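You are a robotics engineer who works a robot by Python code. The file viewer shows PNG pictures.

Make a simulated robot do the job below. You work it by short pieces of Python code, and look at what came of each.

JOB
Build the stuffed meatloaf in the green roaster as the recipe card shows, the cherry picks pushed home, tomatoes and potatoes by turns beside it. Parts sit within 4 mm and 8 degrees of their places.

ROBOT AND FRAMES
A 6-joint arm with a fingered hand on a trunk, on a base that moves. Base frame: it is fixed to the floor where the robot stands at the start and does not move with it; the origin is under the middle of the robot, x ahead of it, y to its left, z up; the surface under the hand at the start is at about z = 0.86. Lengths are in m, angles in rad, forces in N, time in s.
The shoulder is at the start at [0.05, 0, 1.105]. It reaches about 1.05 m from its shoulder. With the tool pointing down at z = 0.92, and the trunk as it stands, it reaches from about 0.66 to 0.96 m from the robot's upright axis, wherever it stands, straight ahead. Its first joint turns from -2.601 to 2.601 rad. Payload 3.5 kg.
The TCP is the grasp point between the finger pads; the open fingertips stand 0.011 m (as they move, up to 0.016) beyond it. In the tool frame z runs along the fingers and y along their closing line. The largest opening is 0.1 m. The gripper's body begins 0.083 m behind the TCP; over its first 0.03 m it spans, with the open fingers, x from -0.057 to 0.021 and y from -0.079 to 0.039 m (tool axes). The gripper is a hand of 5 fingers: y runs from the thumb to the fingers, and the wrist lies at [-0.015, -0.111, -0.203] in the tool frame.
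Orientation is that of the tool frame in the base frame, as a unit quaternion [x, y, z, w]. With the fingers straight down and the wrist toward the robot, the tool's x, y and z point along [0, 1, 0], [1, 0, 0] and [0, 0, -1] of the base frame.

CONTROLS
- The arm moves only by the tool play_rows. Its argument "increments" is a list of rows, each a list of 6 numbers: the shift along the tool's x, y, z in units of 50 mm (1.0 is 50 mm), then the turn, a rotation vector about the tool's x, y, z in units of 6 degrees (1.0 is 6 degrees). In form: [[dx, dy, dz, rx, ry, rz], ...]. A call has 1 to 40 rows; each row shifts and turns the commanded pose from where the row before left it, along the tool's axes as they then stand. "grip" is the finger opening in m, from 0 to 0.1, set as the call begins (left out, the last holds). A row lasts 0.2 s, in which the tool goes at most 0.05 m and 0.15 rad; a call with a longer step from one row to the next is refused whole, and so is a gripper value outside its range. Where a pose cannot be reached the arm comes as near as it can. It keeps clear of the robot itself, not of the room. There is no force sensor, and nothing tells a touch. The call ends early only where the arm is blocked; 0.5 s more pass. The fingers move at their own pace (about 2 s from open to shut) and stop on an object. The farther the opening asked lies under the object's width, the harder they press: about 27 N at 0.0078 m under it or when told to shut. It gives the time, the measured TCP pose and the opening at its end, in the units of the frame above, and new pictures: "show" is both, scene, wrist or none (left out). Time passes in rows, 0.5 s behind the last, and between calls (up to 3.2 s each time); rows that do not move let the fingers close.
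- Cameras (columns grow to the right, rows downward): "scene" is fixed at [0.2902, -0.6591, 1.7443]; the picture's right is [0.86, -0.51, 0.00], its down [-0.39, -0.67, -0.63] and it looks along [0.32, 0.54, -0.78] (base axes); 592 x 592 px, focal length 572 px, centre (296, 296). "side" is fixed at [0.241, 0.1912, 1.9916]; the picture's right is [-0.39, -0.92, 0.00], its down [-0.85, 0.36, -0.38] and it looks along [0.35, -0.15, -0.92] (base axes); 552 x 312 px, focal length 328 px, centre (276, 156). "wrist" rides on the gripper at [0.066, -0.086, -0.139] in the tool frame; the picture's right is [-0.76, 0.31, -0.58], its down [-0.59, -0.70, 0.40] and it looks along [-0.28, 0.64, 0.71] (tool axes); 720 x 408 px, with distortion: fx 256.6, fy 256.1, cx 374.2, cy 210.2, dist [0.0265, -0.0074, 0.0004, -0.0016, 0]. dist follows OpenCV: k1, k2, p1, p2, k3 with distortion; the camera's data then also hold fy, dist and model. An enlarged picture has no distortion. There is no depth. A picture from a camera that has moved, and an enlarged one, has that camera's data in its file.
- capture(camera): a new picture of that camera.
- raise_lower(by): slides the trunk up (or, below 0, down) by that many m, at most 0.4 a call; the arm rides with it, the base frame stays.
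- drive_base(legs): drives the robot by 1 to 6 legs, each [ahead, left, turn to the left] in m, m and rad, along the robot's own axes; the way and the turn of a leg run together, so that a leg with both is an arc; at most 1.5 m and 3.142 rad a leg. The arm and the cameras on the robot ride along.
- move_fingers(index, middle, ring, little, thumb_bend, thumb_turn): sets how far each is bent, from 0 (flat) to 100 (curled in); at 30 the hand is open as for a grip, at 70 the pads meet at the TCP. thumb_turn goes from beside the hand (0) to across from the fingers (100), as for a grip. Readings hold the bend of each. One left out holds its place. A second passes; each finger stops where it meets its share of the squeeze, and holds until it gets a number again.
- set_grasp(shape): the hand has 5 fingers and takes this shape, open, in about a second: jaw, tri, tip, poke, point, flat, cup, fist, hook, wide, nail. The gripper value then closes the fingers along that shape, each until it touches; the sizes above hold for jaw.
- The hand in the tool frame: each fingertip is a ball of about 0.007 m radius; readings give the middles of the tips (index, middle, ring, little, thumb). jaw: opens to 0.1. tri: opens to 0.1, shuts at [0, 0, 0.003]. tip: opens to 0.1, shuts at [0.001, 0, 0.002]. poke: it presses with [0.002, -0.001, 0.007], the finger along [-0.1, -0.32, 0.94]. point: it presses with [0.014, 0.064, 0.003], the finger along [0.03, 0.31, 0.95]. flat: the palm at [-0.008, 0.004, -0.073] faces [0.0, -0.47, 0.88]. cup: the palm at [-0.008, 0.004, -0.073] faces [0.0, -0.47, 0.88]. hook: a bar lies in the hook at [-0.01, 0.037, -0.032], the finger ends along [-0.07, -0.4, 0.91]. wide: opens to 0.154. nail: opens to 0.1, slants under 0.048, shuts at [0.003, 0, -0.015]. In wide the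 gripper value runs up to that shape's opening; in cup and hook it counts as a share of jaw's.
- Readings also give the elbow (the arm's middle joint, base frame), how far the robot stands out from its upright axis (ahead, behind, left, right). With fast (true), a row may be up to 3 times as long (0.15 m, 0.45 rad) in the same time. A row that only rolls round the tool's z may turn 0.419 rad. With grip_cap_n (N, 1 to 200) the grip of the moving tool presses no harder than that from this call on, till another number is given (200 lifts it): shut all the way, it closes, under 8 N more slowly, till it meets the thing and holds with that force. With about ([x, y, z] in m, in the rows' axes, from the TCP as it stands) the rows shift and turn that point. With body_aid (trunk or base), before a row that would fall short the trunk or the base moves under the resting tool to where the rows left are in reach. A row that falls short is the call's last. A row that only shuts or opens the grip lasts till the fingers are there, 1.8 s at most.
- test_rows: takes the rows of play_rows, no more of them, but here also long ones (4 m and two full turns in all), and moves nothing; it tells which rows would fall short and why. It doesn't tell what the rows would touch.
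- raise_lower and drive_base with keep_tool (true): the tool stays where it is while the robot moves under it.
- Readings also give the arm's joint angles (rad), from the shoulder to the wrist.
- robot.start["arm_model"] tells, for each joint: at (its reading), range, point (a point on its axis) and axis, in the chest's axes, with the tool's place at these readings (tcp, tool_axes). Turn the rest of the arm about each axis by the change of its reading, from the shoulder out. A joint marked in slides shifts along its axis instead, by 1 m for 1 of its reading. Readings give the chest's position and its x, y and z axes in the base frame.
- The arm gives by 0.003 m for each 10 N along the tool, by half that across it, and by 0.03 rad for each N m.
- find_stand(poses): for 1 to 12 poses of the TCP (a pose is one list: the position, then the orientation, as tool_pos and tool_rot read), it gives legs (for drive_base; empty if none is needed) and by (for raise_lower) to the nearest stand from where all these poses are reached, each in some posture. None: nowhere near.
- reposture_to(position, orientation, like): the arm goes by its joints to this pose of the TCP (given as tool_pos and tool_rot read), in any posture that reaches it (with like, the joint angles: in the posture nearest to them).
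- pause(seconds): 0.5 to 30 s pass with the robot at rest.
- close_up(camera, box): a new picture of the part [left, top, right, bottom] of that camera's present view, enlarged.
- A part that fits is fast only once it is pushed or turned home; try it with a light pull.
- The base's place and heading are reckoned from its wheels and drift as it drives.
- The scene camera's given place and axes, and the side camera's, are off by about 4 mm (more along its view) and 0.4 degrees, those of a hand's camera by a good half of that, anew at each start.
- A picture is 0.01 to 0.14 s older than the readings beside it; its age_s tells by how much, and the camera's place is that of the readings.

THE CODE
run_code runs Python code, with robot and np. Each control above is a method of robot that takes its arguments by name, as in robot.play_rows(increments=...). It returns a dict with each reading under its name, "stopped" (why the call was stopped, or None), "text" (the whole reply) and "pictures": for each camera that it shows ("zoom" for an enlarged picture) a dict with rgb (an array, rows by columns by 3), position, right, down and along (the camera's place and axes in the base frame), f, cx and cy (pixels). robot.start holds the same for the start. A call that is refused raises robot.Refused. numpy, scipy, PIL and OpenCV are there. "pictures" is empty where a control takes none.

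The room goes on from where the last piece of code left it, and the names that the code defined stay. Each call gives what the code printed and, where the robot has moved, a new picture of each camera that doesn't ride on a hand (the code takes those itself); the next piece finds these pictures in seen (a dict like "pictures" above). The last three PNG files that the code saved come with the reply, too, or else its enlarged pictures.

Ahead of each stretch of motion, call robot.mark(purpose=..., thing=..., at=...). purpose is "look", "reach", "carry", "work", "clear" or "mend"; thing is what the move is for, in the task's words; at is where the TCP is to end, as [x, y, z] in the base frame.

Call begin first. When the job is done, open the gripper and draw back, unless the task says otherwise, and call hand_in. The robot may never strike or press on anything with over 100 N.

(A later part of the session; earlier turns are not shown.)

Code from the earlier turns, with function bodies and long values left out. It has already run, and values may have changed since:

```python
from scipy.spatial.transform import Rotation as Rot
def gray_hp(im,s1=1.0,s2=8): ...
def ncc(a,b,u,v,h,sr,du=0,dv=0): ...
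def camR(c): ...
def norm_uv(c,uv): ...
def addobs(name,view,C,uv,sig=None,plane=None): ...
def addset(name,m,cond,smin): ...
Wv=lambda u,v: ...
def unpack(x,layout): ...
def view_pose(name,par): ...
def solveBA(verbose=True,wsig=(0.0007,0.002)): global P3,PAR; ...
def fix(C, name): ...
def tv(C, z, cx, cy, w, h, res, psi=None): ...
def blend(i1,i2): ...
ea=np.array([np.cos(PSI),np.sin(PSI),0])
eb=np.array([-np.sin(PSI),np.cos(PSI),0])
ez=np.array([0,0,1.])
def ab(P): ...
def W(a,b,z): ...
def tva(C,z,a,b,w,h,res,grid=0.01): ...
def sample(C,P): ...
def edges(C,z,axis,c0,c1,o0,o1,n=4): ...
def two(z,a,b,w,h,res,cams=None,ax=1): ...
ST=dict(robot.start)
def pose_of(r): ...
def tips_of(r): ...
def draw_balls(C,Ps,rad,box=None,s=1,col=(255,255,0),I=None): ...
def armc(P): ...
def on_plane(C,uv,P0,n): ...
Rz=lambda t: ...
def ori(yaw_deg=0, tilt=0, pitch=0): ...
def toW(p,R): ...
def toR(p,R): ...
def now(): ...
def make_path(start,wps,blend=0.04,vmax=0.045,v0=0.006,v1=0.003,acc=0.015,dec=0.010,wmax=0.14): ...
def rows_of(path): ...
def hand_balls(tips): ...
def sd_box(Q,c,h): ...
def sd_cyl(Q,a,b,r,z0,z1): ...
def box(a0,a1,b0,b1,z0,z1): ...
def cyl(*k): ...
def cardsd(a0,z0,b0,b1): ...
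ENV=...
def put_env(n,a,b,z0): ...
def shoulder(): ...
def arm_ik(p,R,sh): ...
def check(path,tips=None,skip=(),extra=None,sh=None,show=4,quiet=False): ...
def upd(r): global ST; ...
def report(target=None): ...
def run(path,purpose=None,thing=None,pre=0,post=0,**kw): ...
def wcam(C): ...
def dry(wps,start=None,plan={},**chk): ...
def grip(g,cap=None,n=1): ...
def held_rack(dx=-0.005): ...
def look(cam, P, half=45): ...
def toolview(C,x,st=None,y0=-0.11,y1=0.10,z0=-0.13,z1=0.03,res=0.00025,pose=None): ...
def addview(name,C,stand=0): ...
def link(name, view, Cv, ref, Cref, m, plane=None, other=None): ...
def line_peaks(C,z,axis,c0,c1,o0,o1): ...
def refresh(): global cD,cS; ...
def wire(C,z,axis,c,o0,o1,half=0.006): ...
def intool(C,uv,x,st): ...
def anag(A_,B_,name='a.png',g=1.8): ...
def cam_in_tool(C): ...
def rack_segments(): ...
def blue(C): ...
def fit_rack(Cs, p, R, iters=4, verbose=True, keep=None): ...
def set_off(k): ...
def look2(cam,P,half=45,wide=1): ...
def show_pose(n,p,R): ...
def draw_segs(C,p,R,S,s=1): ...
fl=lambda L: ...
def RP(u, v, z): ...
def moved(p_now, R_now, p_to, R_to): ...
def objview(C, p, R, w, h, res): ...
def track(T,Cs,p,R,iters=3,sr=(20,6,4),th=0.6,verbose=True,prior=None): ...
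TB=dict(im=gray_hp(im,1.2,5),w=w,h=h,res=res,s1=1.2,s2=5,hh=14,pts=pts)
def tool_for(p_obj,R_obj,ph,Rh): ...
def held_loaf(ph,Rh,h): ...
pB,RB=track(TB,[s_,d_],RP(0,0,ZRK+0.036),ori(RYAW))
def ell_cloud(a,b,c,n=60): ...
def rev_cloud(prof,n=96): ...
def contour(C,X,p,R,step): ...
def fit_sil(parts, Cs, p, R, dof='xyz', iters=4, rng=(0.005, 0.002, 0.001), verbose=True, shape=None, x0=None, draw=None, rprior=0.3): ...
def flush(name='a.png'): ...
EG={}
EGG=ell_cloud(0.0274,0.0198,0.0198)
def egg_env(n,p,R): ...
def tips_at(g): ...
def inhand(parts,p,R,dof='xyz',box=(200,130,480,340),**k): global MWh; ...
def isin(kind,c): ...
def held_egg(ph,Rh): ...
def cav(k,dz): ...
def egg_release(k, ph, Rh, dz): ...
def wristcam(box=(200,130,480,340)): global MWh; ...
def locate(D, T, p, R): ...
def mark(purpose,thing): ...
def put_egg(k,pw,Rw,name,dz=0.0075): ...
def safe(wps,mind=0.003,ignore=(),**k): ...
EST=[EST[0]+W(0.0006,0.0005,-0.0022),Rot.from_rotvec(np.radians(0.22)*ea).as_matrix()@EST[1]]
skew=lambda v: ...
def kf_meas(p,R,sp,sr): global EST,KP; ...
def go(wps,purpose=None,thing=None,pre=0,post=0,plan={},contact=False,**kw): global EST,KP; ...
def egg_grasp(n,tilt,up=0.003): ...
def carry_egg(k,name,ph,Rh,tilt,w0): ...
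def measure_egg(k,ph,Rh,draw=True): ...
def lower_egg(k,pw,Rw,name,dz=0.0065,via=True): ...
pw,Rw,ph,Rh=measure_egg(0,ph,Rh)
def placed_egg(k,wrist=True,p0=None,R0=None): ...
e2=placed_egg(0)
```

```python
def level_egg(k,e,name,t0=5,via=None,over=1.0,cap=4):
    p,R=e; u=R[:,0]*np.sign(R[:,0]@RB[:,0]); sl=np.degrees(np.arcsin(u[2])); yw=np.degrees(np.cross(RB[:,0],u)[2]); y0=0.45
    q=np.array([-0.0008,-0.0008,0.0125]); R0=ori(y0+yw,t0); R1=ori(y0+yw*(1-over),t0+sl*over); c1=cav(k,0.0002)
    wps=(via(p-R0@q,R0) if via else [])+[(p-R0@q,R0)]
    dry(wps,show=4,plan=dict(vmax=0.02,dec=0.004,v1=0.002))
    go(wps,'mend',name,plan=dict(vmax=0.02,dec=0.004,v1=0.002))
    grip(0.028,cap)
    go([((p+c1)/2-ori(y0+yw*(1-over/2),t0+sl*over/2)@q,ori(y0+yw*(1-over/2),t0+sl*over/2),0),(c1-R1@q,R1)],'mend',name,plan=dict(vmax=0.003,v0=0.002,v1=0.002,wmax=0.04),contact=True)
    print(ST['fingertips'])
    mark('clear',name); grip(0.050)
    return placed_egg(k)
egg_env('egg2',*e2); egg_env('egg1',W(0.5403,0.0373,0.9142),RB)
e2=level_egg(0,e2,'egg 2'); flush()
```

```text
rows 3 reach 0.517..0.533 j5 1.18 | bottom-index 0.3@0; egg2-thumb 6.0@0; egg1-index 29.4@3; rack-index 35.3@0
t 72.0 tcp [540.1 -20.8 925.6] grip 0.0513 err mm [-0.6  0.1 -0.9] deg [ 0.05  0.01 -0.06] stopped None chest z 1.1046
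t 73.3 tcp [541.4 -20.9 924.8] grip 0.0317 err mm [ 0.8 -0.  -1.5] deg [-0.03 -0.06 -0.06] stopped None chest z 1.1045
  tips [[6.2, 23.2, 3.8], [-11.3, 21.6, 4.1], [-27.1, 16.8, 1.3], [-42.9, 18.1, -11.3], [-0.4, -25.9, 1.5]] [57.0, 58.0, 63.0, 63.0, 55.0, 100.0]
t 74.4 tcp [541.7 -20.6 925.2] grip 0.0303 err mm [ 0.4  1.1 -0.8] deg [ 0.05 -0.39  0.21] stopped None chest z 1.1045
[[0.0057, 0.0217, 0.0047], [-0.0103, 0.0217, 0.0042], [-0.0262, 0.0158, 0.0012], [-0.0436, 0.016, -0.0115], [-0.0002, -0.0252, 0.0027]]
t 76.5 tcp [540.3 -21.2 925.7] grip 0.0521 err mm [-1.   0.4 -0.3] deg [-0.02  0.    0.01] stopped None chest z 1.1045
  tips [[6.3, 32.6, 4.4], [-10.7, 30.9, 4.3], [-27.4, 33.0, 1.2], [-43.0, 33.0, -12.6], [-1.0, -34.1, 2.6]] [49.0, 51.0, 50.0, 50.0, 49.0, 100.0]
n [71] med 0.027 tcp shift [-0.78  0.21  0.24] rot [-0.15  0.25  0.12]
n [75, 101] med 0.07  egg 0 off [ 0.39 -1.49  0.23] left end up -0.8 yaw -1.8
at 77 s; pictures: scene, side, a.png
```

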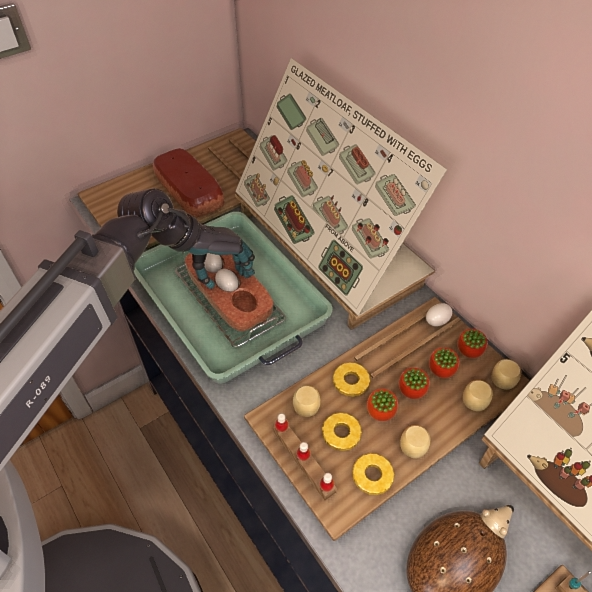

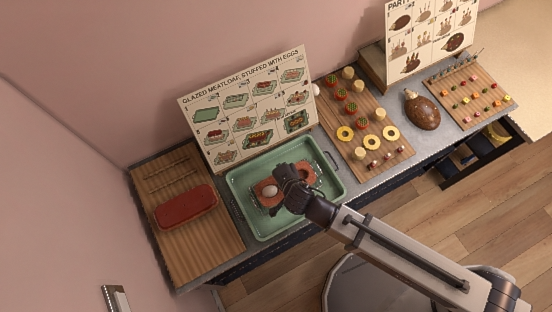

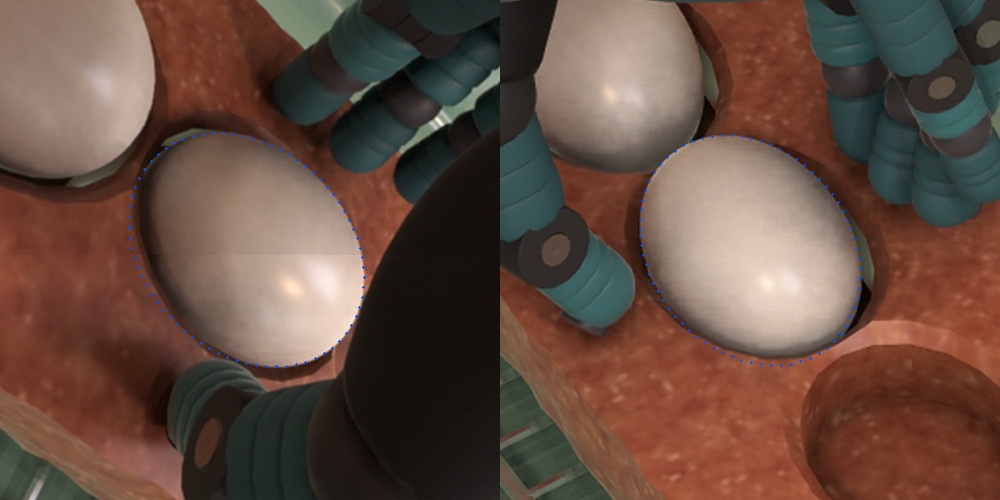

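```python
egg_env('egg2',*e2)
def level_egg(k,e,name,t0=5,via=None,over=1.0,cap=4):
    p,R=e; u=R[:,0]*np.sign(R[:,0]@RB[:,0]); sl=np.degrees(np.arcsin(u[2])); yw=np.degrees(np.cross(RB[:,0],u)[2]); y0=0.45
    q=np.array([-0.0008,-0.002,0.0125]); R0=ori(y0+yw,t0); R1=ori(y0+yw*(1-over),t0+sl*over); c1=cav(k,0.0002)
    wps=(via(p-R0@q,R0) if via else [])+[(p-R0@q,R0)]
    dry(wps,show=4,plan=dict(vmax=0.02,dec=0.004,v1=0.002))
    go(wps,'mend',name,plan=dict(vmax=0.02,dec=0.004,v1=0.002))
    grip(0.028,cap)
    go([((p+c1)/2-ori(y0+yw*(1-over/2),t0+sl*over/2)@q,ori(y0+yw*(1-over/2),t0+sl*over/2),0),(c1-R1@q,R1)],'mend',name,plan=dict(vmax=0.003,v0=0.002,v1=0.002,wmax=0.04),contact=True)
    print(ST['fingertips'])
    mark('clear',name); grip(0.050)
    return placed_egg(k)
e1=(W(0.5403,0.0373,0.9140),Rot.from_rotvec(np.radians(-4.8)*ez).as_matrix()@Rot.from_rotvec(np.radians(9.3)*ea).as_matrix()@ori(0.0))
p0=EST[0].copy(); R0=EST[1].copy()
e1=level_egg(1,e1,'egg 1',t0=3,via=lambda p,R:[(p0+0.006*ez+0.01*eb,R0,0.01),(p+0.006*ez-0.008*eb,R,0.008)]); flush()
```

```text
rows 6 reach 0.530..0.553 j5 1.18 | bottom-index -0.3@0; egg1-thumb 5.1@6; egg2-thumb 5.1@0; rack-index 34.7@0
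t 78.1 tcp [540.7  38.1 924.7] grip 0.0505 err mm [-1.8 -0.5 -1.7] deg [-0.34 -0.21 -0.12] stopped None chest z 1.1046
t 79.4 tcp [540.4  38.6 924.6] grip 0.0354 err mm [-1.6  0.1 -1.4] deg [-0.21 -0.12 -0.15] stopped None chest z 1.1045
  tips [[6.0, 24.5, 4.1], [-11.4, 23.3, 3.2], [-27.8, 19.6, 0.3], [-41.7, 22.7, -12.0], [-0.4, -24.7, 1.9]] [56.0, 57.0, 60.0, 61.0, 55.0, 100.0]
t 80.7 tcp [541.8  38.3 925.1] grip 0.0332 err mm [-0.2 -0.2 -0.9] deg [ 0.42 -0.4  -0.11] stopped None chest z 1.1046
[[0.006, 0.0245, 0.0041], [-0.0112, 0.0227, 0.0025], [-0.0275, 0.0179, 0.0019], [-0.0426, 0.0203, -0.0119], [0.0004, -0.0243, 0.0023]]
t 82.2 tcp [541.7  38.2 924.7] grip 0.0508 err mm [-0.3 -0.3 -1.3] deg [ 0.12  0.09 -0.17] stopped None chest z 1.1045
  tips [[6.1, 33.8, 3.9], [-12.0, 32.9, 4.0], [-27.4, 32.4, 0.5], [-41.4, 33.7, -12.7], [-1.0, -30.7, 1.8]] [48.0, 51.0, 50.0, 50.0, 51.0, 100.0]
n [56] med 0.039 tcp shift [ 0.35  0.01 -0.  ] rot [ 0.03  0.12 -0.25]
n [79, 104] med 0.09  egg 1 off [ 0.81 -0.35 -0.48] left end up -4.9 yaw -2.3
at 82 s; pictures: scene, side, a.png
```

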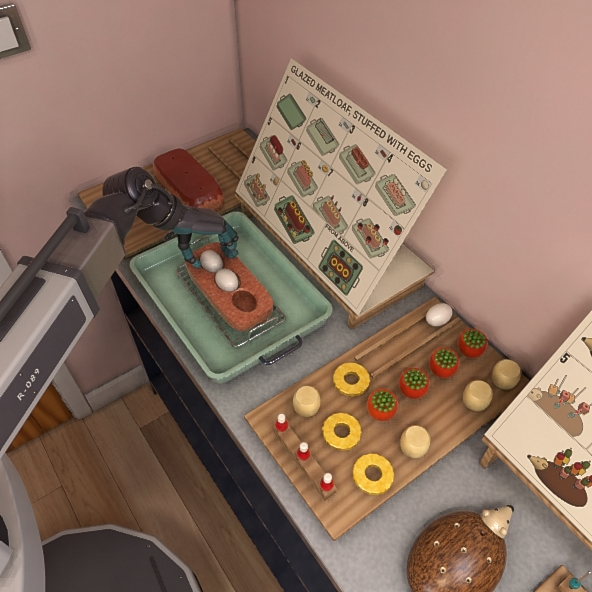

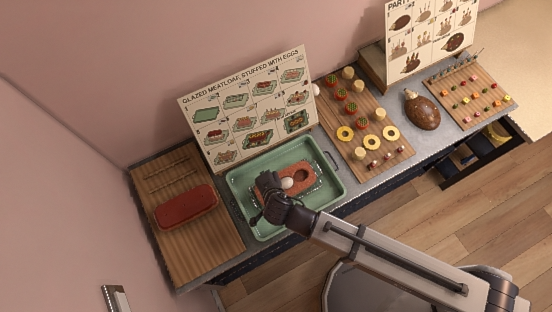

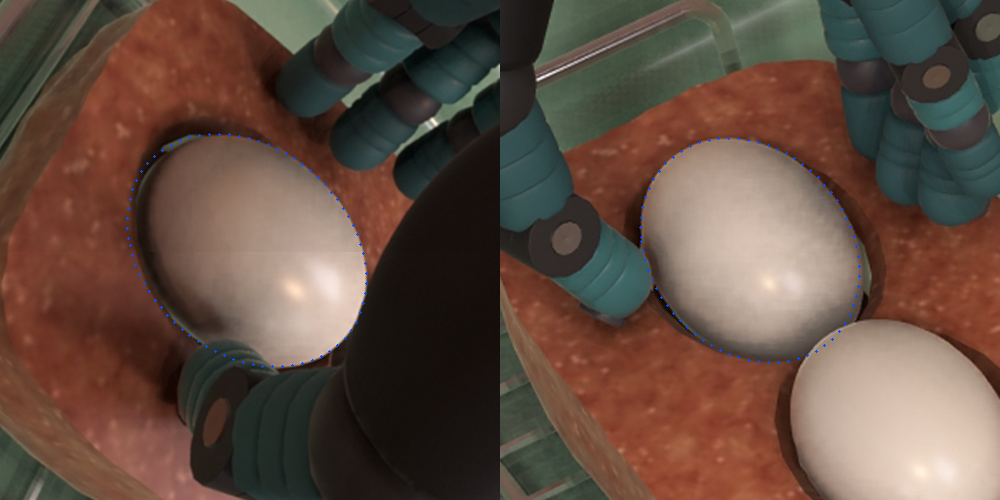

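```python
egg_env('egg1',*e1)
EG['egg3']=(W(0.8295,-0.3126,0.8922),EG['egg3'][1])
pG,RG=egg_grasp('egg3',22,0.002); pG=pG-0.001*ea+0.001*eb
wps=[(EST[0]+0.065*ez,EST[1],0.04),(W(0.575,-0.16,1.0),ori(40,16),0.08),(W(0.66,-0.315,0.985),ori(88,22),0.05),(pG+0.05*ez-0.012*ea,RG,0.035),(pG+0.02*ez,RG,0.005),(pG,RG)]
pl=dict(dec=0.006,v1=0.002)
safe(wps,ignore=('bottom','egg1'),plan=pl,show=7,tips=tips_at(0.05))
print(robot.test_rows(increments=rows_of(make_path(tuple(EST),wps,**pl)))['text'])
go(wps,'reach','egg 3',plan=pl)
D=wristcam()
p,R=fit_sil([(EGG,'egg')],[D],*EG['egg3'],'xyc',rng=(0.003,0.0015,0.001),draw=True); show_pose('egg',p,R); print((EST[1].T@(p-EST[0]))*1000)
e1=placed_egg(1,False); e2=placed_egg(0,False); flush()
```

```text
rows 22 reach 0.501..0.802 j5 1.47 | bottom-thumb 0.8@0; egg3-thumb 3.4@22; egg1-thumb 3.7@0; tom4-thumb 8.6@22; rails-thumb 8.9@22; card-middle 9.1@16; stand-middle 11.3@22
every row is in reach
fingertips at the last pose, as now bent (base frame): [[0.845, -0.202, 0.89], [0.861, -0.202, 0.897], [0.874, -0.2, 0.905], [0.883, -0.198, 0.924], [0.857, -0.266, 0.895]]
t 87.8 tcp [ 826.8 -308.8  896.4] grip 0.0520 err mm [-0.6  2.5 -0.6] deg [-0.25 -0.16  0.28] stopped None chest z 1.105
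n [89] med 0.08  egg [ 830.68 -314.76  892.2 ] rot about a,b,z [  0.     0.   -89.42]
[-1.43159923 -4.4194978   5.49434519]
n [112, 94] med 0.08  egg 1 off [ 0.15 -0.53 -1.13] left end up -4.5 yaw -1.3
n [103, 108] med 0.06  egg 0 off [ 0.18 -1.55 -0.44] left end up 1.5 yaw -1.4
at 88 s; pictures: scene, side, a.png
```

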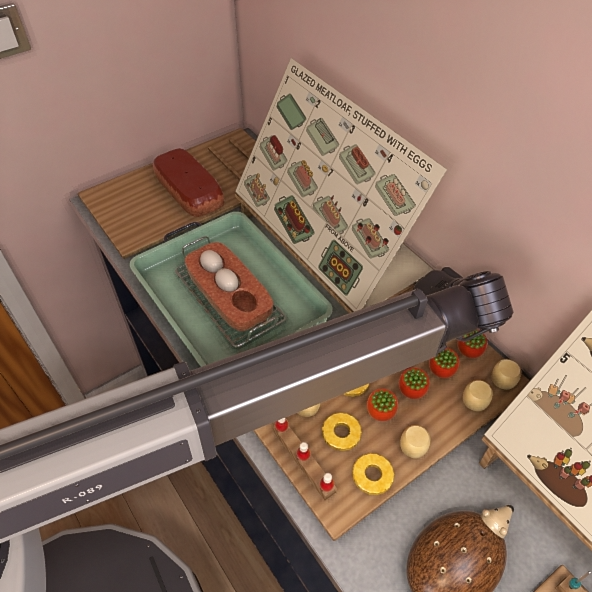

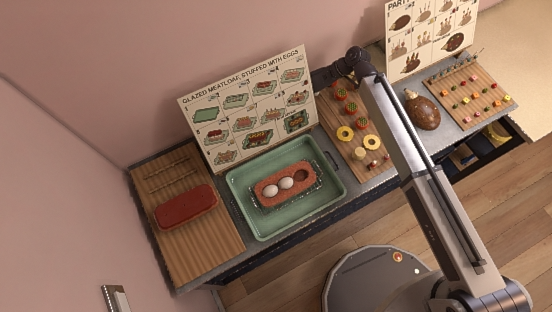

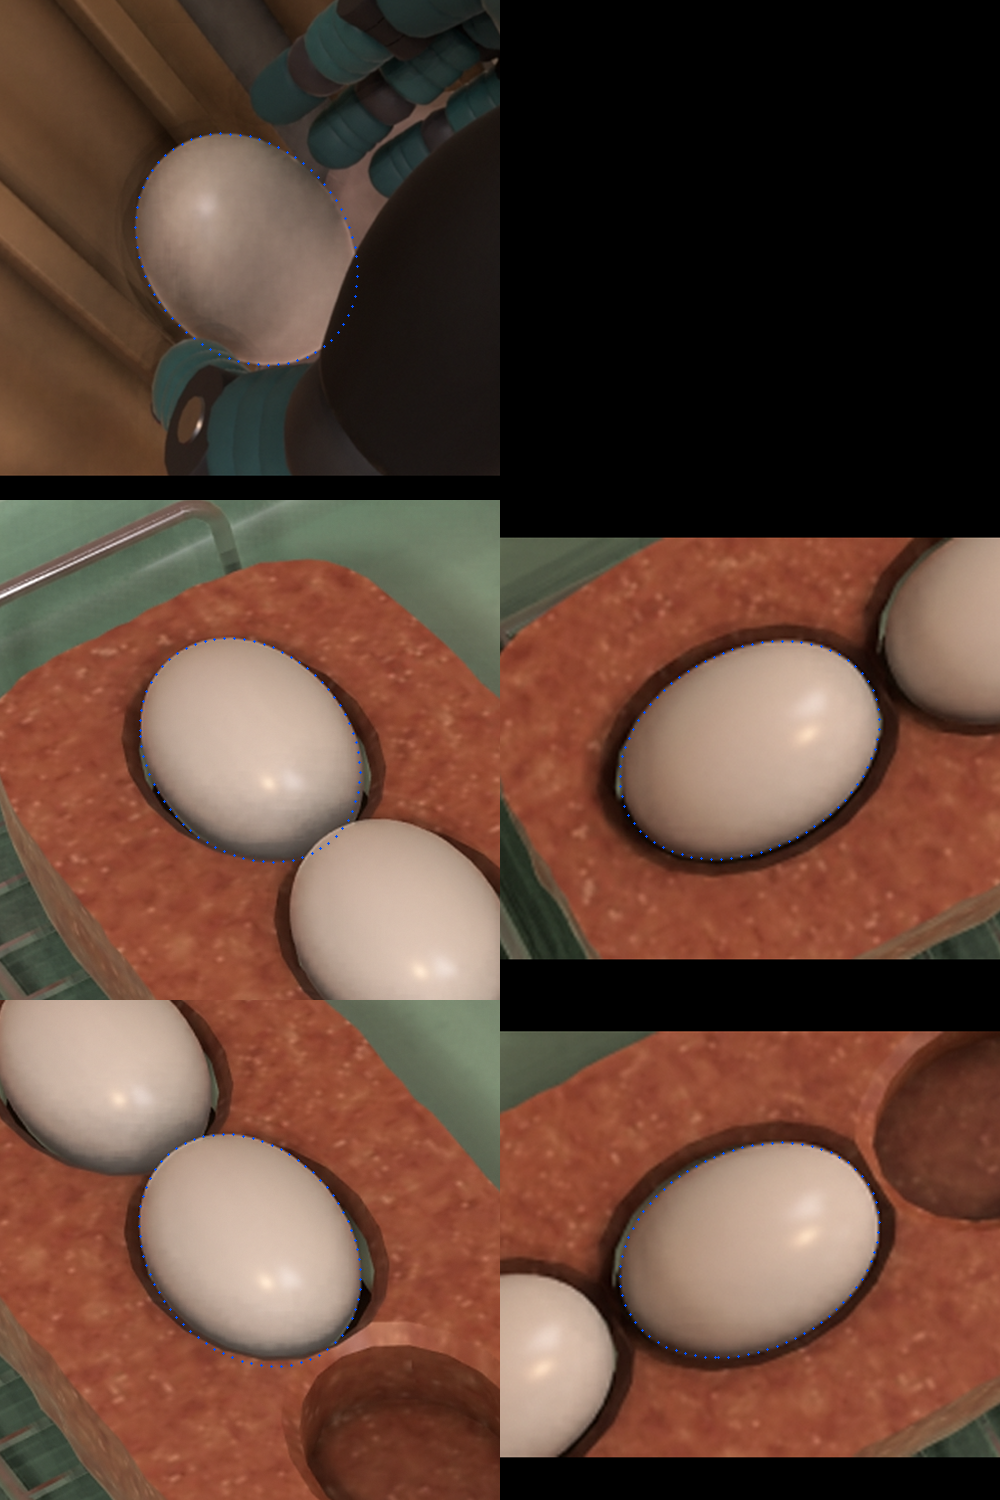

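```python
p,R=now(); kf_meas(p,R,0.001,0.6)
D=wristcam(); p,R=fit_sil([(EGG,'egg')],[D],*EG['egg3'],'xyc',rng=(0.003,0.0015,0.001)); print(ab(p))
RG=ori(90,22); pG=p+0.002*ez-RG@np.array([-0.0005,-0.0012,0.003]); print(ab(pG-EST[0])*1000)
go([(pG,RG)],'reach','egg 3',plan=dict(vmax=0.004,v0=0.004,v1=0.004))
grip(0.030,8); ENV.pop('egg3')
D=wristcam(); p,R=fit_sil([(EGG,'egg')],[D],p,R,'xyc',rng=(0.003,0.0015,0.001),draw=True); show_pose('egg',p,R)
ph,Rh=EST[1].T@(p-EST[0]),EST[1].T@R; print(ph*1000)
carry_egg(-1,'egg 3',ph,Rh,22,[(W(0.80,-0.315,0.965),ori(90,22),0.03),(W(0.63,-0.314,0.99),ori(85,22),0.05)])
pw,Rw,ph,Rh=measure_egg(-1,ph,Rh); flush()
```

```text
n [88] med 0.06  [ 0.83050624 -0.31437275  0.8922    ]
[ 1.72084297 -3.2457469   0.13512554]
t 88.9 tcp [ 828.7 -313.6  897.5] grip 0.0520 err mm [-0.3 -0.4  0.7] deg [-0.25 -0.16  0.28] stopped None chest z 1.105
t 90.2 tcp [ 828.7 -313.6  897.6] grip 0.0335 err mm [-0.2 -0.3  0.6] deg [-0.23 -0.15  0.27] stopped None chest z 1.105
  tips [[7.1, 24.2, 4.0], [-10.8, 24.2, 4.5], [-26.7, 18.5, 0.5], [-42.3, 21.2, -12.3], [-0.2, -25.3, 2.3]] [56.0, 56.0, 61.0, 62.0, 56.0, 100.0]
n [59] med 0.02  egg [ 830.9  -314.95  892.2 ] rot about a,b,z [  0.     0.   -88.45]
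[-0.08846123 -1.69594538  5.19614177]
t 91.3 tcp [ 829.  -312.5  920.7] grip 0.0322 err mm [ 0.1  0.7 -1.3] deg [-0.23 -0.15  0.27] stopped None chest z 1.105
Traceback (most recent call last):
  File "code54", line 9, in <module>
    carry_egg(-1,'egg 3',ph,Rh,22,[(W(0.80,-0.315,0.965),ori(90,22),0.03),(W(0.63,-0.314,0.99),ori(85,22),0.05)])
    ~~~~~~~~~^^^^^^^^^^^^^^^^^^^^^^^^^^^^^^^^^^^^^^^^^^^^^^^^^^^^^^^^^^^^^^^^^^^^^^^^^^^^^^^^^^^^^^^^^^^^^^^^^^^^
  File "code48", line 4, in carry_egg
    assert ST['grip_width']>0.0325
           ^^^^^^^^^^^^^^^^^^^^^^^
AssertionError
at 91 s; pictures: scene, side, 520_zoom.png, 521_zoom.png, 522_zoom.png
```

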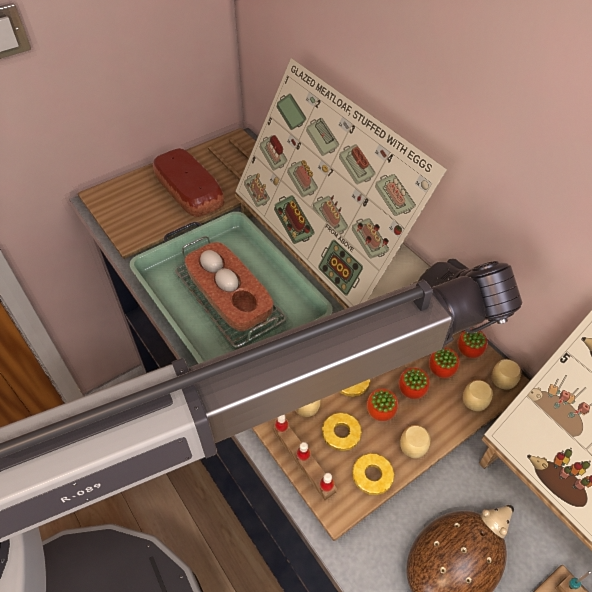

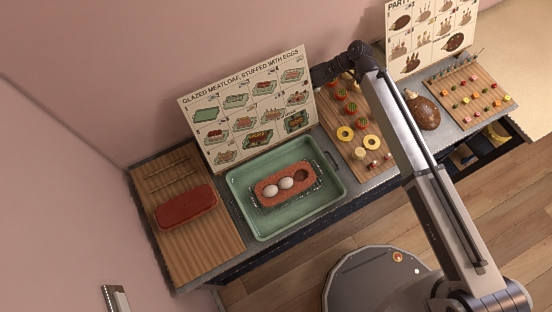

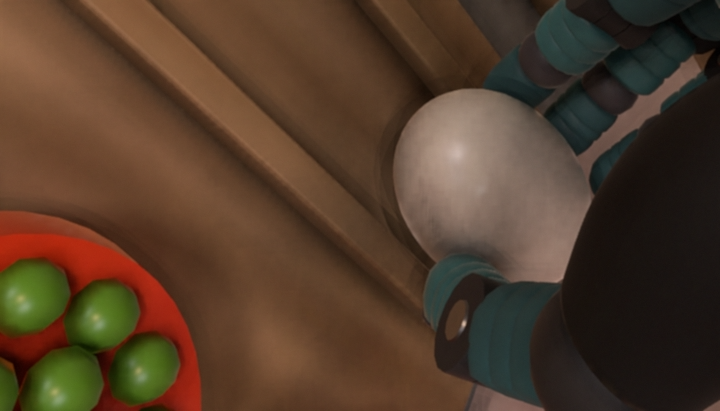

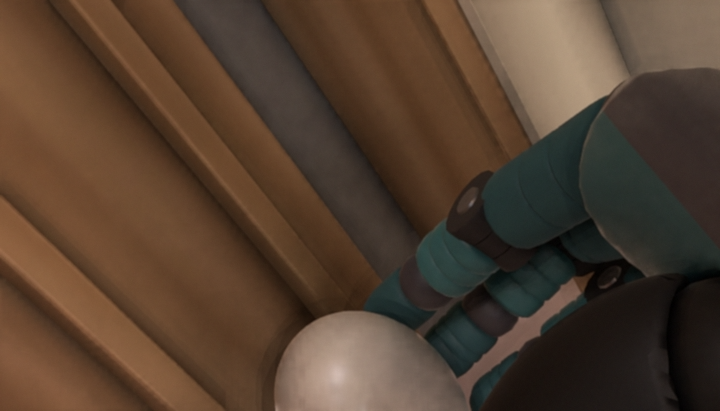

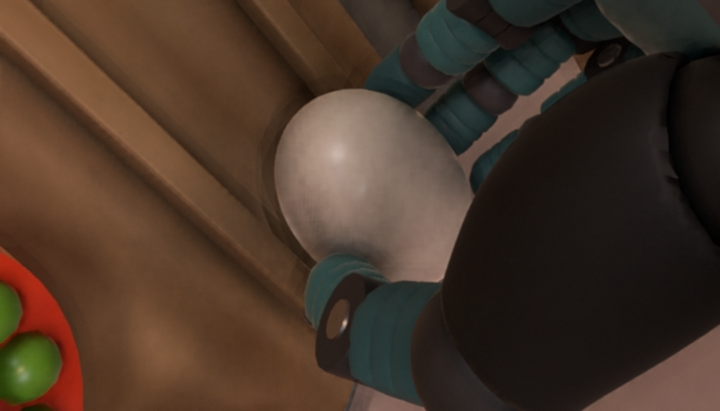

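```python
M_before=MWh; D=wristcam(); print(ST['fingertips']); anag(M_before,MWh,'b.png',1.5)
p,R=fit_sil([(EGG,'egg')],[D],EST[0]+EST[1]@ph,EST[1]@Rh,'xyc',rng=(0.003,0.0015,0.001),draw=True); print((EST[1].T@(p-EST[0]))*1000); flush()
```

```text
[[0.0055, 0.0242, 0.0045], [-0.0108, 0.0242, 0.0045], [-0.027, 0.0181, 0.0013], [-0.0422, 0.0203, -0.0126], [0.0, -0.0255, 0.0029]]
n [57] med 0.02  [-0.1336601  -2.49118621  5.21466745]
at 91 s; pictures: b.png, a.png
```

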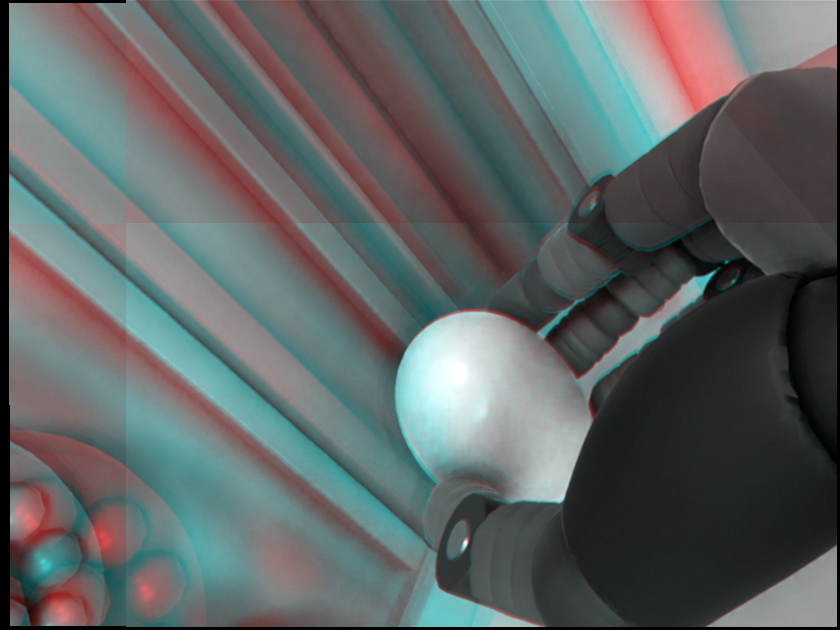

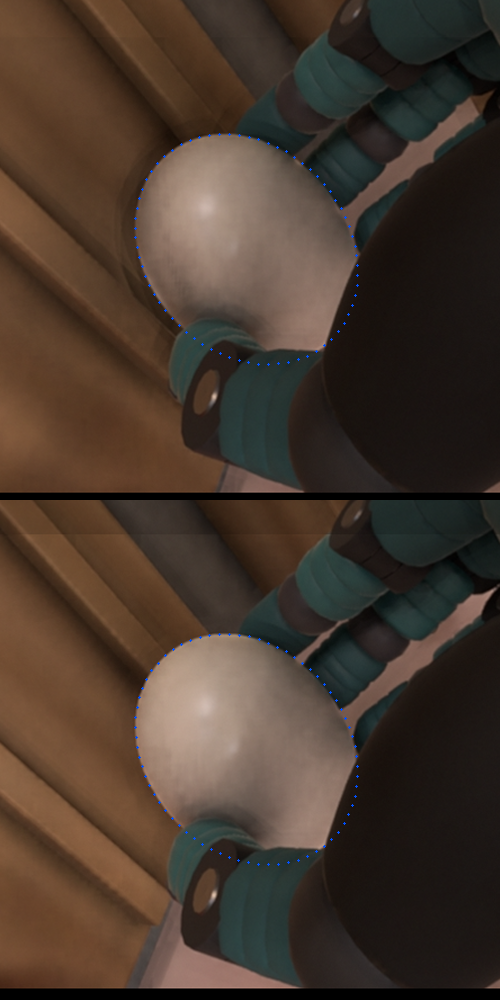

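```python
ph,Rh=EST[1].T@(p-EST[0]),EST[1].T@R
pT,RT=egg_release(-1,ph,Rh,0.022)
wps=[(W(0.80,-0.315,0.965),ori(90,22),0.03),(W(0.63,-0.314,0.99),ori(85,22),0.05),(W(0.575,-0.19,1.0),ori(40,22),0.06),(pT+0.05*ez,RT,0.04),(pT,RT)]
pl=dict(dec=0.006,v1=0.002)
safe(wps,ignore=('bottom',),extra=held_egg(ph,Rh),plan=pl,show=5)
go(wps,'carry','egg 3',plan=pl); print(ST['fingertips'])
pw,Rw,ph,Rh=measure_egg(-1,ph,Rh); flush()
```

```text
rows 21 reach 0.481..0.802 j5 1.46 | bottom-held 2.2@21; egg2-held 10.0@21; back wall-little 11.7@0; card-middle 14.9@4; rails-held 19.2@0
Traceback (most recent call last):
  File "code56", line 6, in <module>
    safe(wps,ignore=('bottom',),extra=held_egg(ph,Rh),plan=pl,show=5)
    ~~~~^^^^^^^^^^^^^^^^^^^^^^^^^^^^^^^^^^^^^^^^^^^^^^^^^^^^^^^^^^^^^
  File "code45", line 5, in safe
    assert m>mind and d0>0.484 and d1<0.807 and j<1.98,(m,d0,d1,j)
           ^^^^^^^^^^^^^^^^^^^^^^^^^^^^^^^^^^^^^^^^^^^
AssertionError: (np.float64(0.010030963533182218), np.float64(0.4806337958850186), np.float64(0.8020872248516554), np.float64(1.4611862598013918))
at 91 s; pictures: none, as the robot has not moved
```

```python
wps=[(W(0.80,-0.315,0.965),ori(90,22),0.03),(W(0.655,-0.312,0.99),ori(85,22),0.05),(W(0.60,-0.19,1.0),ori(40,22),0.06),(pT+0.05*ez,RT,0.04),(pT,RT)]
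safe(wps,ignore=('bottom',),extra=held_egg(ph,Rh),plan=pl,show=5)
go(wps,'carry','egg 3',plan=pl); print(ST['fingertips'])
pw,Rw,ph,Rh=measure_egg(-1,ph,Rh); flush()
```

```text
rows 21 reach 0.497..0.802 j5 1.45 | bottom-held 2.2@21; egg2-held 10.0@21; back wall-little 11.7@0; card-middle 14.0@4; rails-held 19.2@0
t 96.6 tcp [544.6 -83.2 939.5] grip 0.0349 err mm [ 1.2 -0.3 -1. ] deg [-0.19 -0.19 -0.2 ] stopped None chest z 1.1037
[[0.0054, 0.0231, 0.0039], [-0.0114, 0.0226, 0.0043], [-0.0272, 0.0177, 0.001], [-0.0424, 0.0189, -0.0131], [0.0001, -0.0256, 0.0014]]
n [110] med 0.025 tcp shift [ 0.4  -1.1   1.28] rot [-0.21 -0.01 -0.2 ]
n [61, 87] med 0.10  egg [542.11 -86.5  935.4 ] rot about a,b,z [ 2.0000e-02  5.6400e+00 -1.7974e+02]
in hand [-0.03 -2.09  6.55] from cavity [ 1.15 -1.55 21.65]
at 97 s; pictures: scene, side, a.png
```

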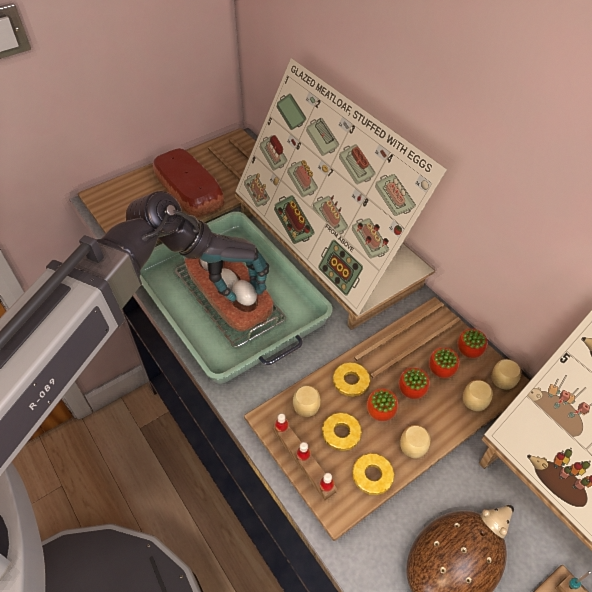

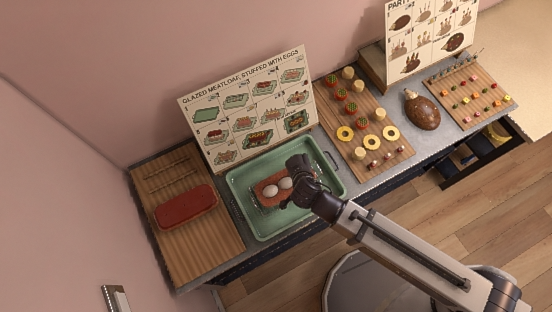

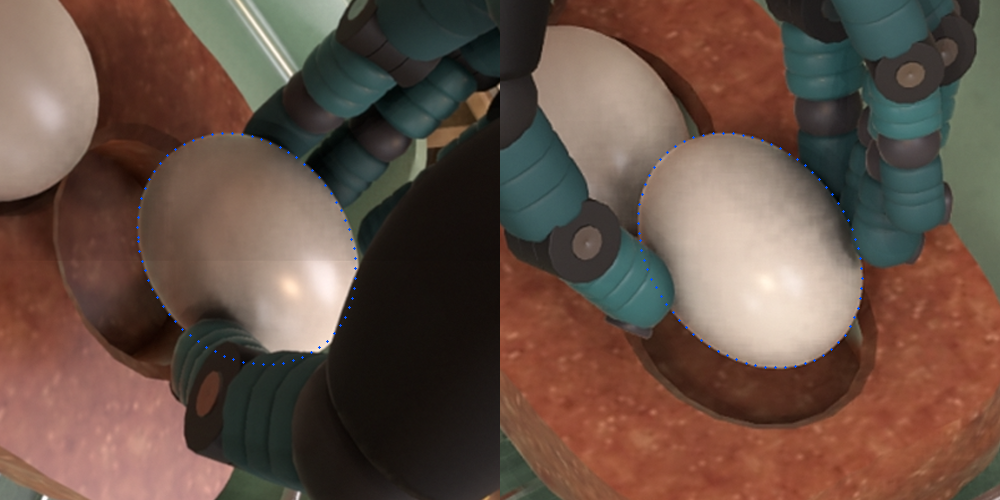

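```python
u=Rw[:,0]*np.sign(Rw[:,0]@RB[:,0]); ut=Rot.from_rotvec(-np.radians(2)*ea).as_matrix()@RB[:,0]; rv=np.cross(u,ut); print('turn',np.degrees(ab(rv)).round(2))
pT,RT=moved(pw,np.eye(3),cav(-1,0.0076)-0.0009*eb,Rot.from_rotvec(rv).as_matrix())
dry([(pT,RT)],show=3)
go([(pT+0.008*ez,RT,0.004),(pT,RT)],'carry','egg 3',plan=dict(vmax=0.007,v0=0.004,acc=0.003,dec=0.002,v1=0.0015))
pw,Rw,ph,Rh=measure_egg(-1,ph,Rh)
off=ab(pw-cav(-1,0))
if abs(off[1]+0.0009)>0.0007 or abs(off[0])>0.001: go([(EST[0]+W(-off[0],-0.0009-off[1],0),EST[1])],'carry','egg 3')
mark('clear','egg 3'); grip(0.030,1.5,n=2); grip(0.050)
e3=placed_egg(-1); flush()
```

```text
turn [-5.58 -0.03  0.27]
rows 3 reach 0.521..0.528 j5 1.26 | bottom-index -1.0@3; egg2-thumb 26.2@3; handleR-ring 30.3@3
t 97.6 tcp [542.9 -81.1 926.8] grip 0.0349 err mm [0.3 0.7 1. ] deg [-0.25 -0.24  0.05] stopped None chest z 1.1038
n [82] med 0.026 tcp shift [ 0.54 -0.94  1.7 ] rot [-0.06 -0.05 -0.03]
n [62, 85] med 0.10  egg [541.07 -85.66 921.95] rot about a,b,z [ 7.0000e-02 -3.0100e+00 -1.7957e+02]
in hand [-0.07 -2.19  6.53] from cavity [ 0.11 -0.72  8.2 ]
t 98.5 tcp [542.9 -80.8 926.9] grip 0.0320 err mm [0.1 0.8 0.9] deg [-0.02 -0.33  0.08] stopped None chest z 1.1037
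  tips [[4.5, 23.3, 4.1], [-11.4, 22.6, 4.3], [-27.2, 17.7, 1.0], [-42.4, 18.9, -13.1], [-0.1, -28.2, 3.0]] [57.0, 57.0, 62.0, 63.0, 55.0, 100.0]
t 100.0 tcp [543.6 -82.7 926.4] grip 0.0511 err mm [ 0.9 -1.   0.4] deg [-0.09 -0.25  0.06] stopped None chest z 1.1037
  tips [[5.8, 36.5, 2.2], [-10.2, 31.9, 3.3], [-27.0, 32.9, 0.5], [-43.2, 33.4, -12.9], [0.5, -33.5, 2.8]] [47.0, 50.0, 50.0, 51.0, 50.0, 100.0]
n [79] med 0.028 tcp shift [ 0.53 -0.97  1.01] rot [-0.08 -0.08 -0.06]
n [70, 115] med 0.07  egg -1 off [ 1.98 -1.1  -0.44] left end up 10.9 yaw 1.4
at 100 s; pictures: scene, side, a.png
```

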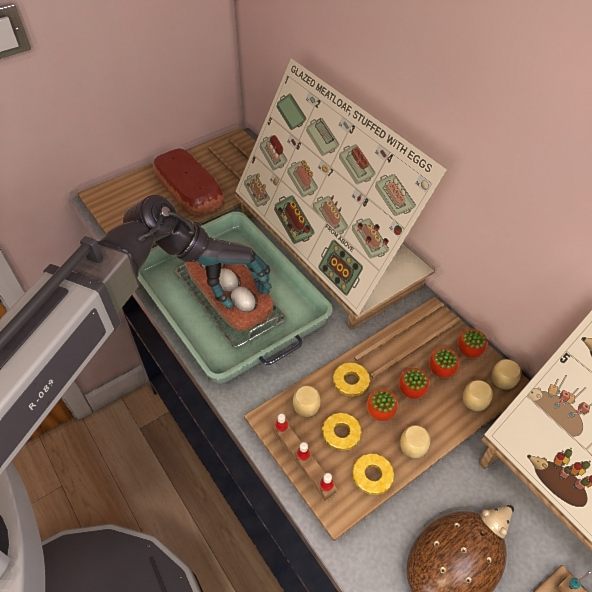

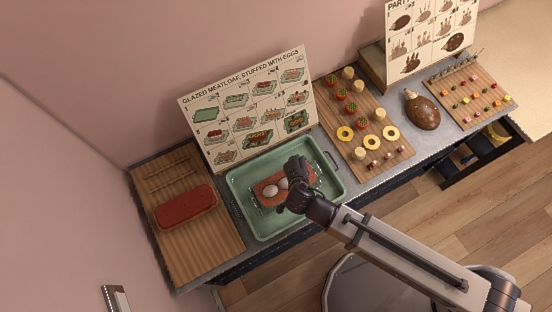

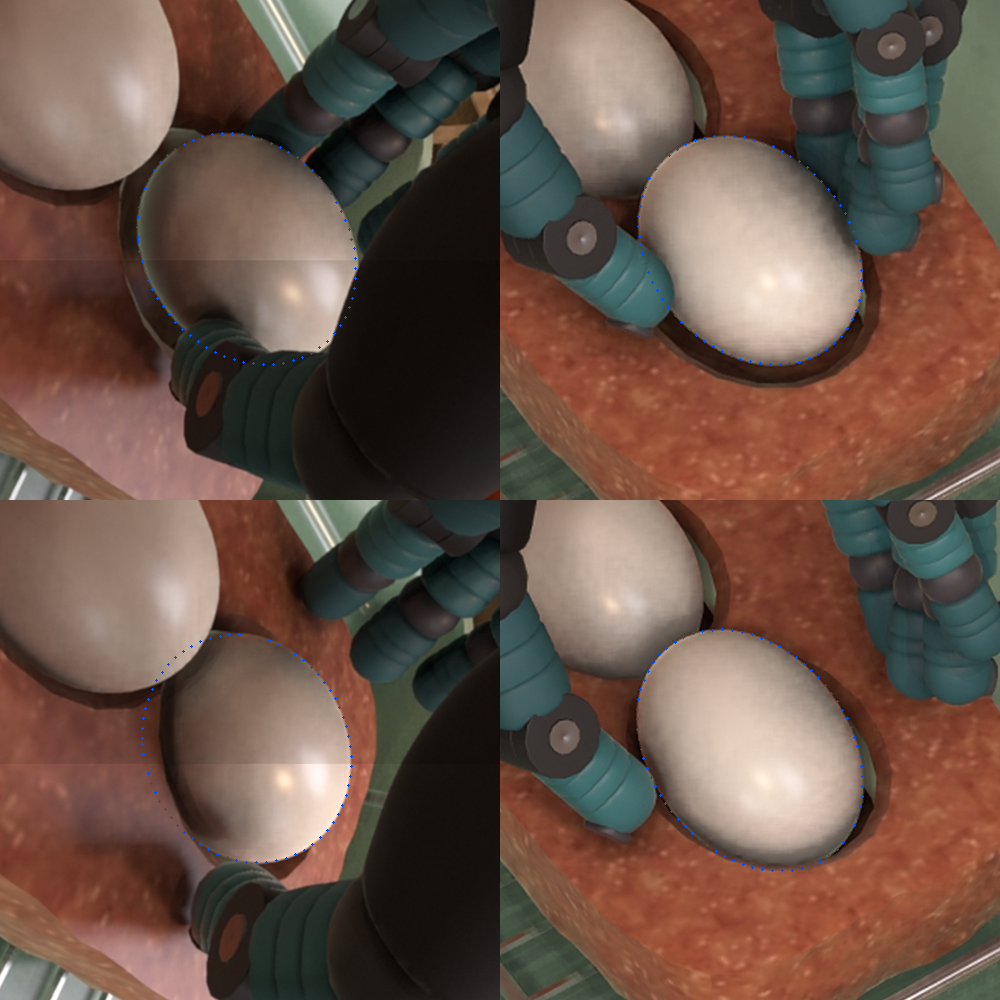

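```python
egg_env('egg3',*e3)
p0=EST[0].copy(); R0=EST[1].copy()
e3b=level_egg(-1,e3,'egg 3',t0=5,over=0.87,via=lambda p,R:[((p0+p)/2+0.003*ez,ori(1,16),0.003)]); flush()
```

```text
rows 6 reach 0.491..0.529 j5 1.26 | bottom-index 0.6@0; egg3-thumb 3.4@0; handleR-little 20.3@6; egg2-thumb 29.3@0
t 101.6 tcp [541.9 -82.6 925.8] grip 0.0513 err mm [ 0.1 -1.6 -0.8] deg [-0.12 -0.1  -0.17] stopped None chest z 1.1037
t 102.9 tcp [542.1 -82.7 926. ] grip 0.0306 err mm [ 0.3 -1.4 -0.4] deg [-0.2  -0.17 -0.17] stopped None chest z 1.1037
  tips [[7.3, 22.9, 3.8], [-11.0, 21.8, 2.4], [-26.9, 16.7, -0.3], [-43.5, 17.2, -11.3], [-0.4, -24.0, 3.3]] [56.0, 59.0, 64.0, 64.0, 57.0, 100.0]
t 104.4 tcp [542.4 -81.7 927.4] grip 0.0297 err mm [-0.5 -0.6  1.5] deg [ 0.15 -0.27 -0.12] stopped None chest z 1.1037
[[0.0062, 0.0224, 0.0035], [-0.011, 0.0218, 0.0024], [-0.0264, 0.0146, -0.0007], [-0.0435, 0.0172, -0.0113], [0.0003, -0.0228, 0.0025]]
t 105.7 tcp [541.3 -81.6 925.6] grip 0.0518 err mm [-1.6 -0.5 -0.3] deg [ 0.15 -0.27 -0.12] stopped None chest z 1.1037
  tips [[5.9, 33.9, 4.9], [-11.2, 31.9, 3.2], [-27.0, 32.3, -0.1], [-43.7, 33.9, -12.4], [0.6, -32.9, 2.6]] [48.0, 51.0, 51.0, 50.0, 49.0, 100.0]
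n [91] med 0.022 tcp shift [-0.7  -1.    0.84] rot [ 0.1  -0.03 -0.13]
n [80, 118] med 0.07  egg -1 off [ 0.75 -1.07  0.26] left end up 0.3 yaw 2.7
at 106 s; pictures: scene, side, a.png
```

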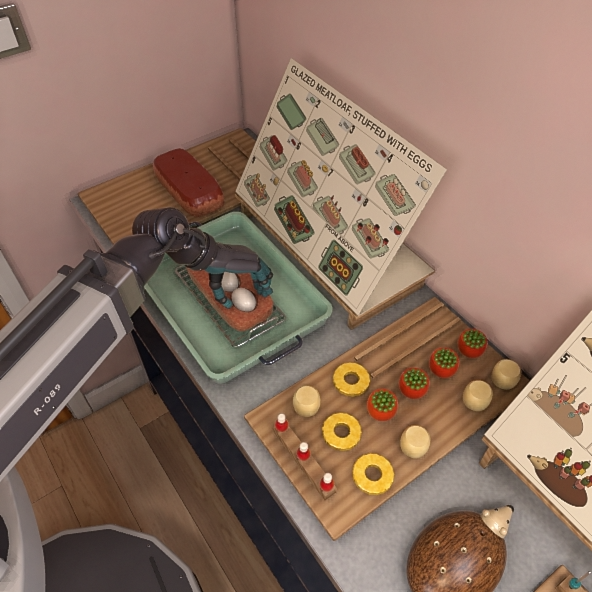

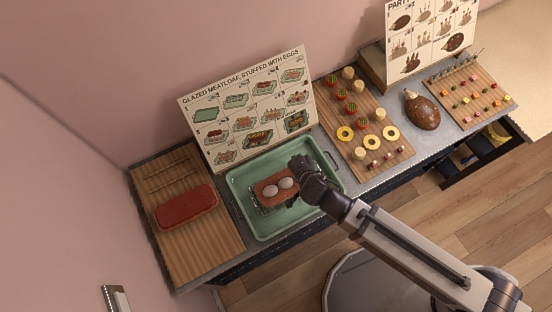

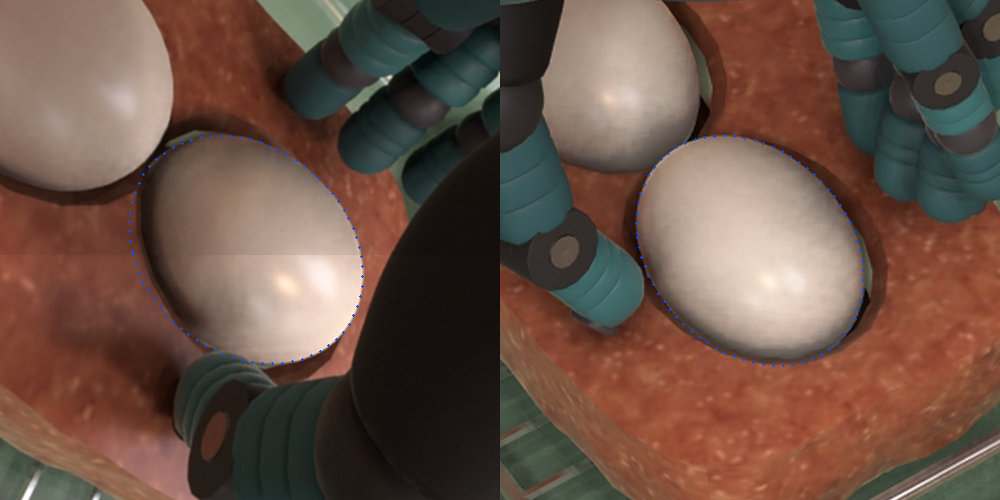

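```python
e3=e3b; egg_env('egg3',*e3)
_contour=contour; ZMIN=[None]
def contour(C,X,p,R,step):
    Xc,qc,N=_contour(C,X,p,R,step)
    if ZMIN[0] is not None:
        m=(p+Xc@R.T)[:,2]>ZMIN[0]; return Xc[m],qc[m],N[m]
    return Xc,qc,N
D=wristcam((60,60,480,408)); E,pt,Rt=locate(D,TB,pB,RB)
ZMIN[0]=0.9138-0.001
for k,e in ((1,e1),(0,e2)):
    Cs=[E,look('side',cav(k,0),22),look('scene',cav(k,0),30)]
    for dof in ('xyzac','xyac'):
        p,R=fit_sil([(EGG,'egg')],Cs,cav(k,0.0002),e[1],dof,rng=(0.002,0.001,0.0007),draw=dof=='xyzac'); u=R[:,0]
        print('egg',k,'off',(RB.T@(p-cav(k,0))*1000).round(2),'left end up %.1f yaw %.1f'%(np.degrees(np.arcsin(u[2])),np.degrees(np.cross(RB[:,0],u)[2])))
ZMIN[0]=None; flush()
```

```text
n [108] med 0.021 tcp shift [-0.67 -1.01  0.83] rot [ 0.05 -0.03 -0.14]
n [79, 70, 2] med 0.09  egg 1 off [-0.12 -0.26 -0.53] left end up 1.1 yaw -0.9
n [78, 69, 1] med 0.11  egg 1 off [-0.19 -0.07 -0.2 ] left end up 3.3 yaw -0.3
n [74, 72, 15] med 0.08  egg 0 off [ 0.36 -1.73 -0.92] left end up 2.3 yaw -0.7
n [73, 64, 15] med 0.12  egg 0 off [ 0.47 -1.38 -0.2 ] left end up -2.4 yaw -2.6
at 106 s; pictures: a.png
```

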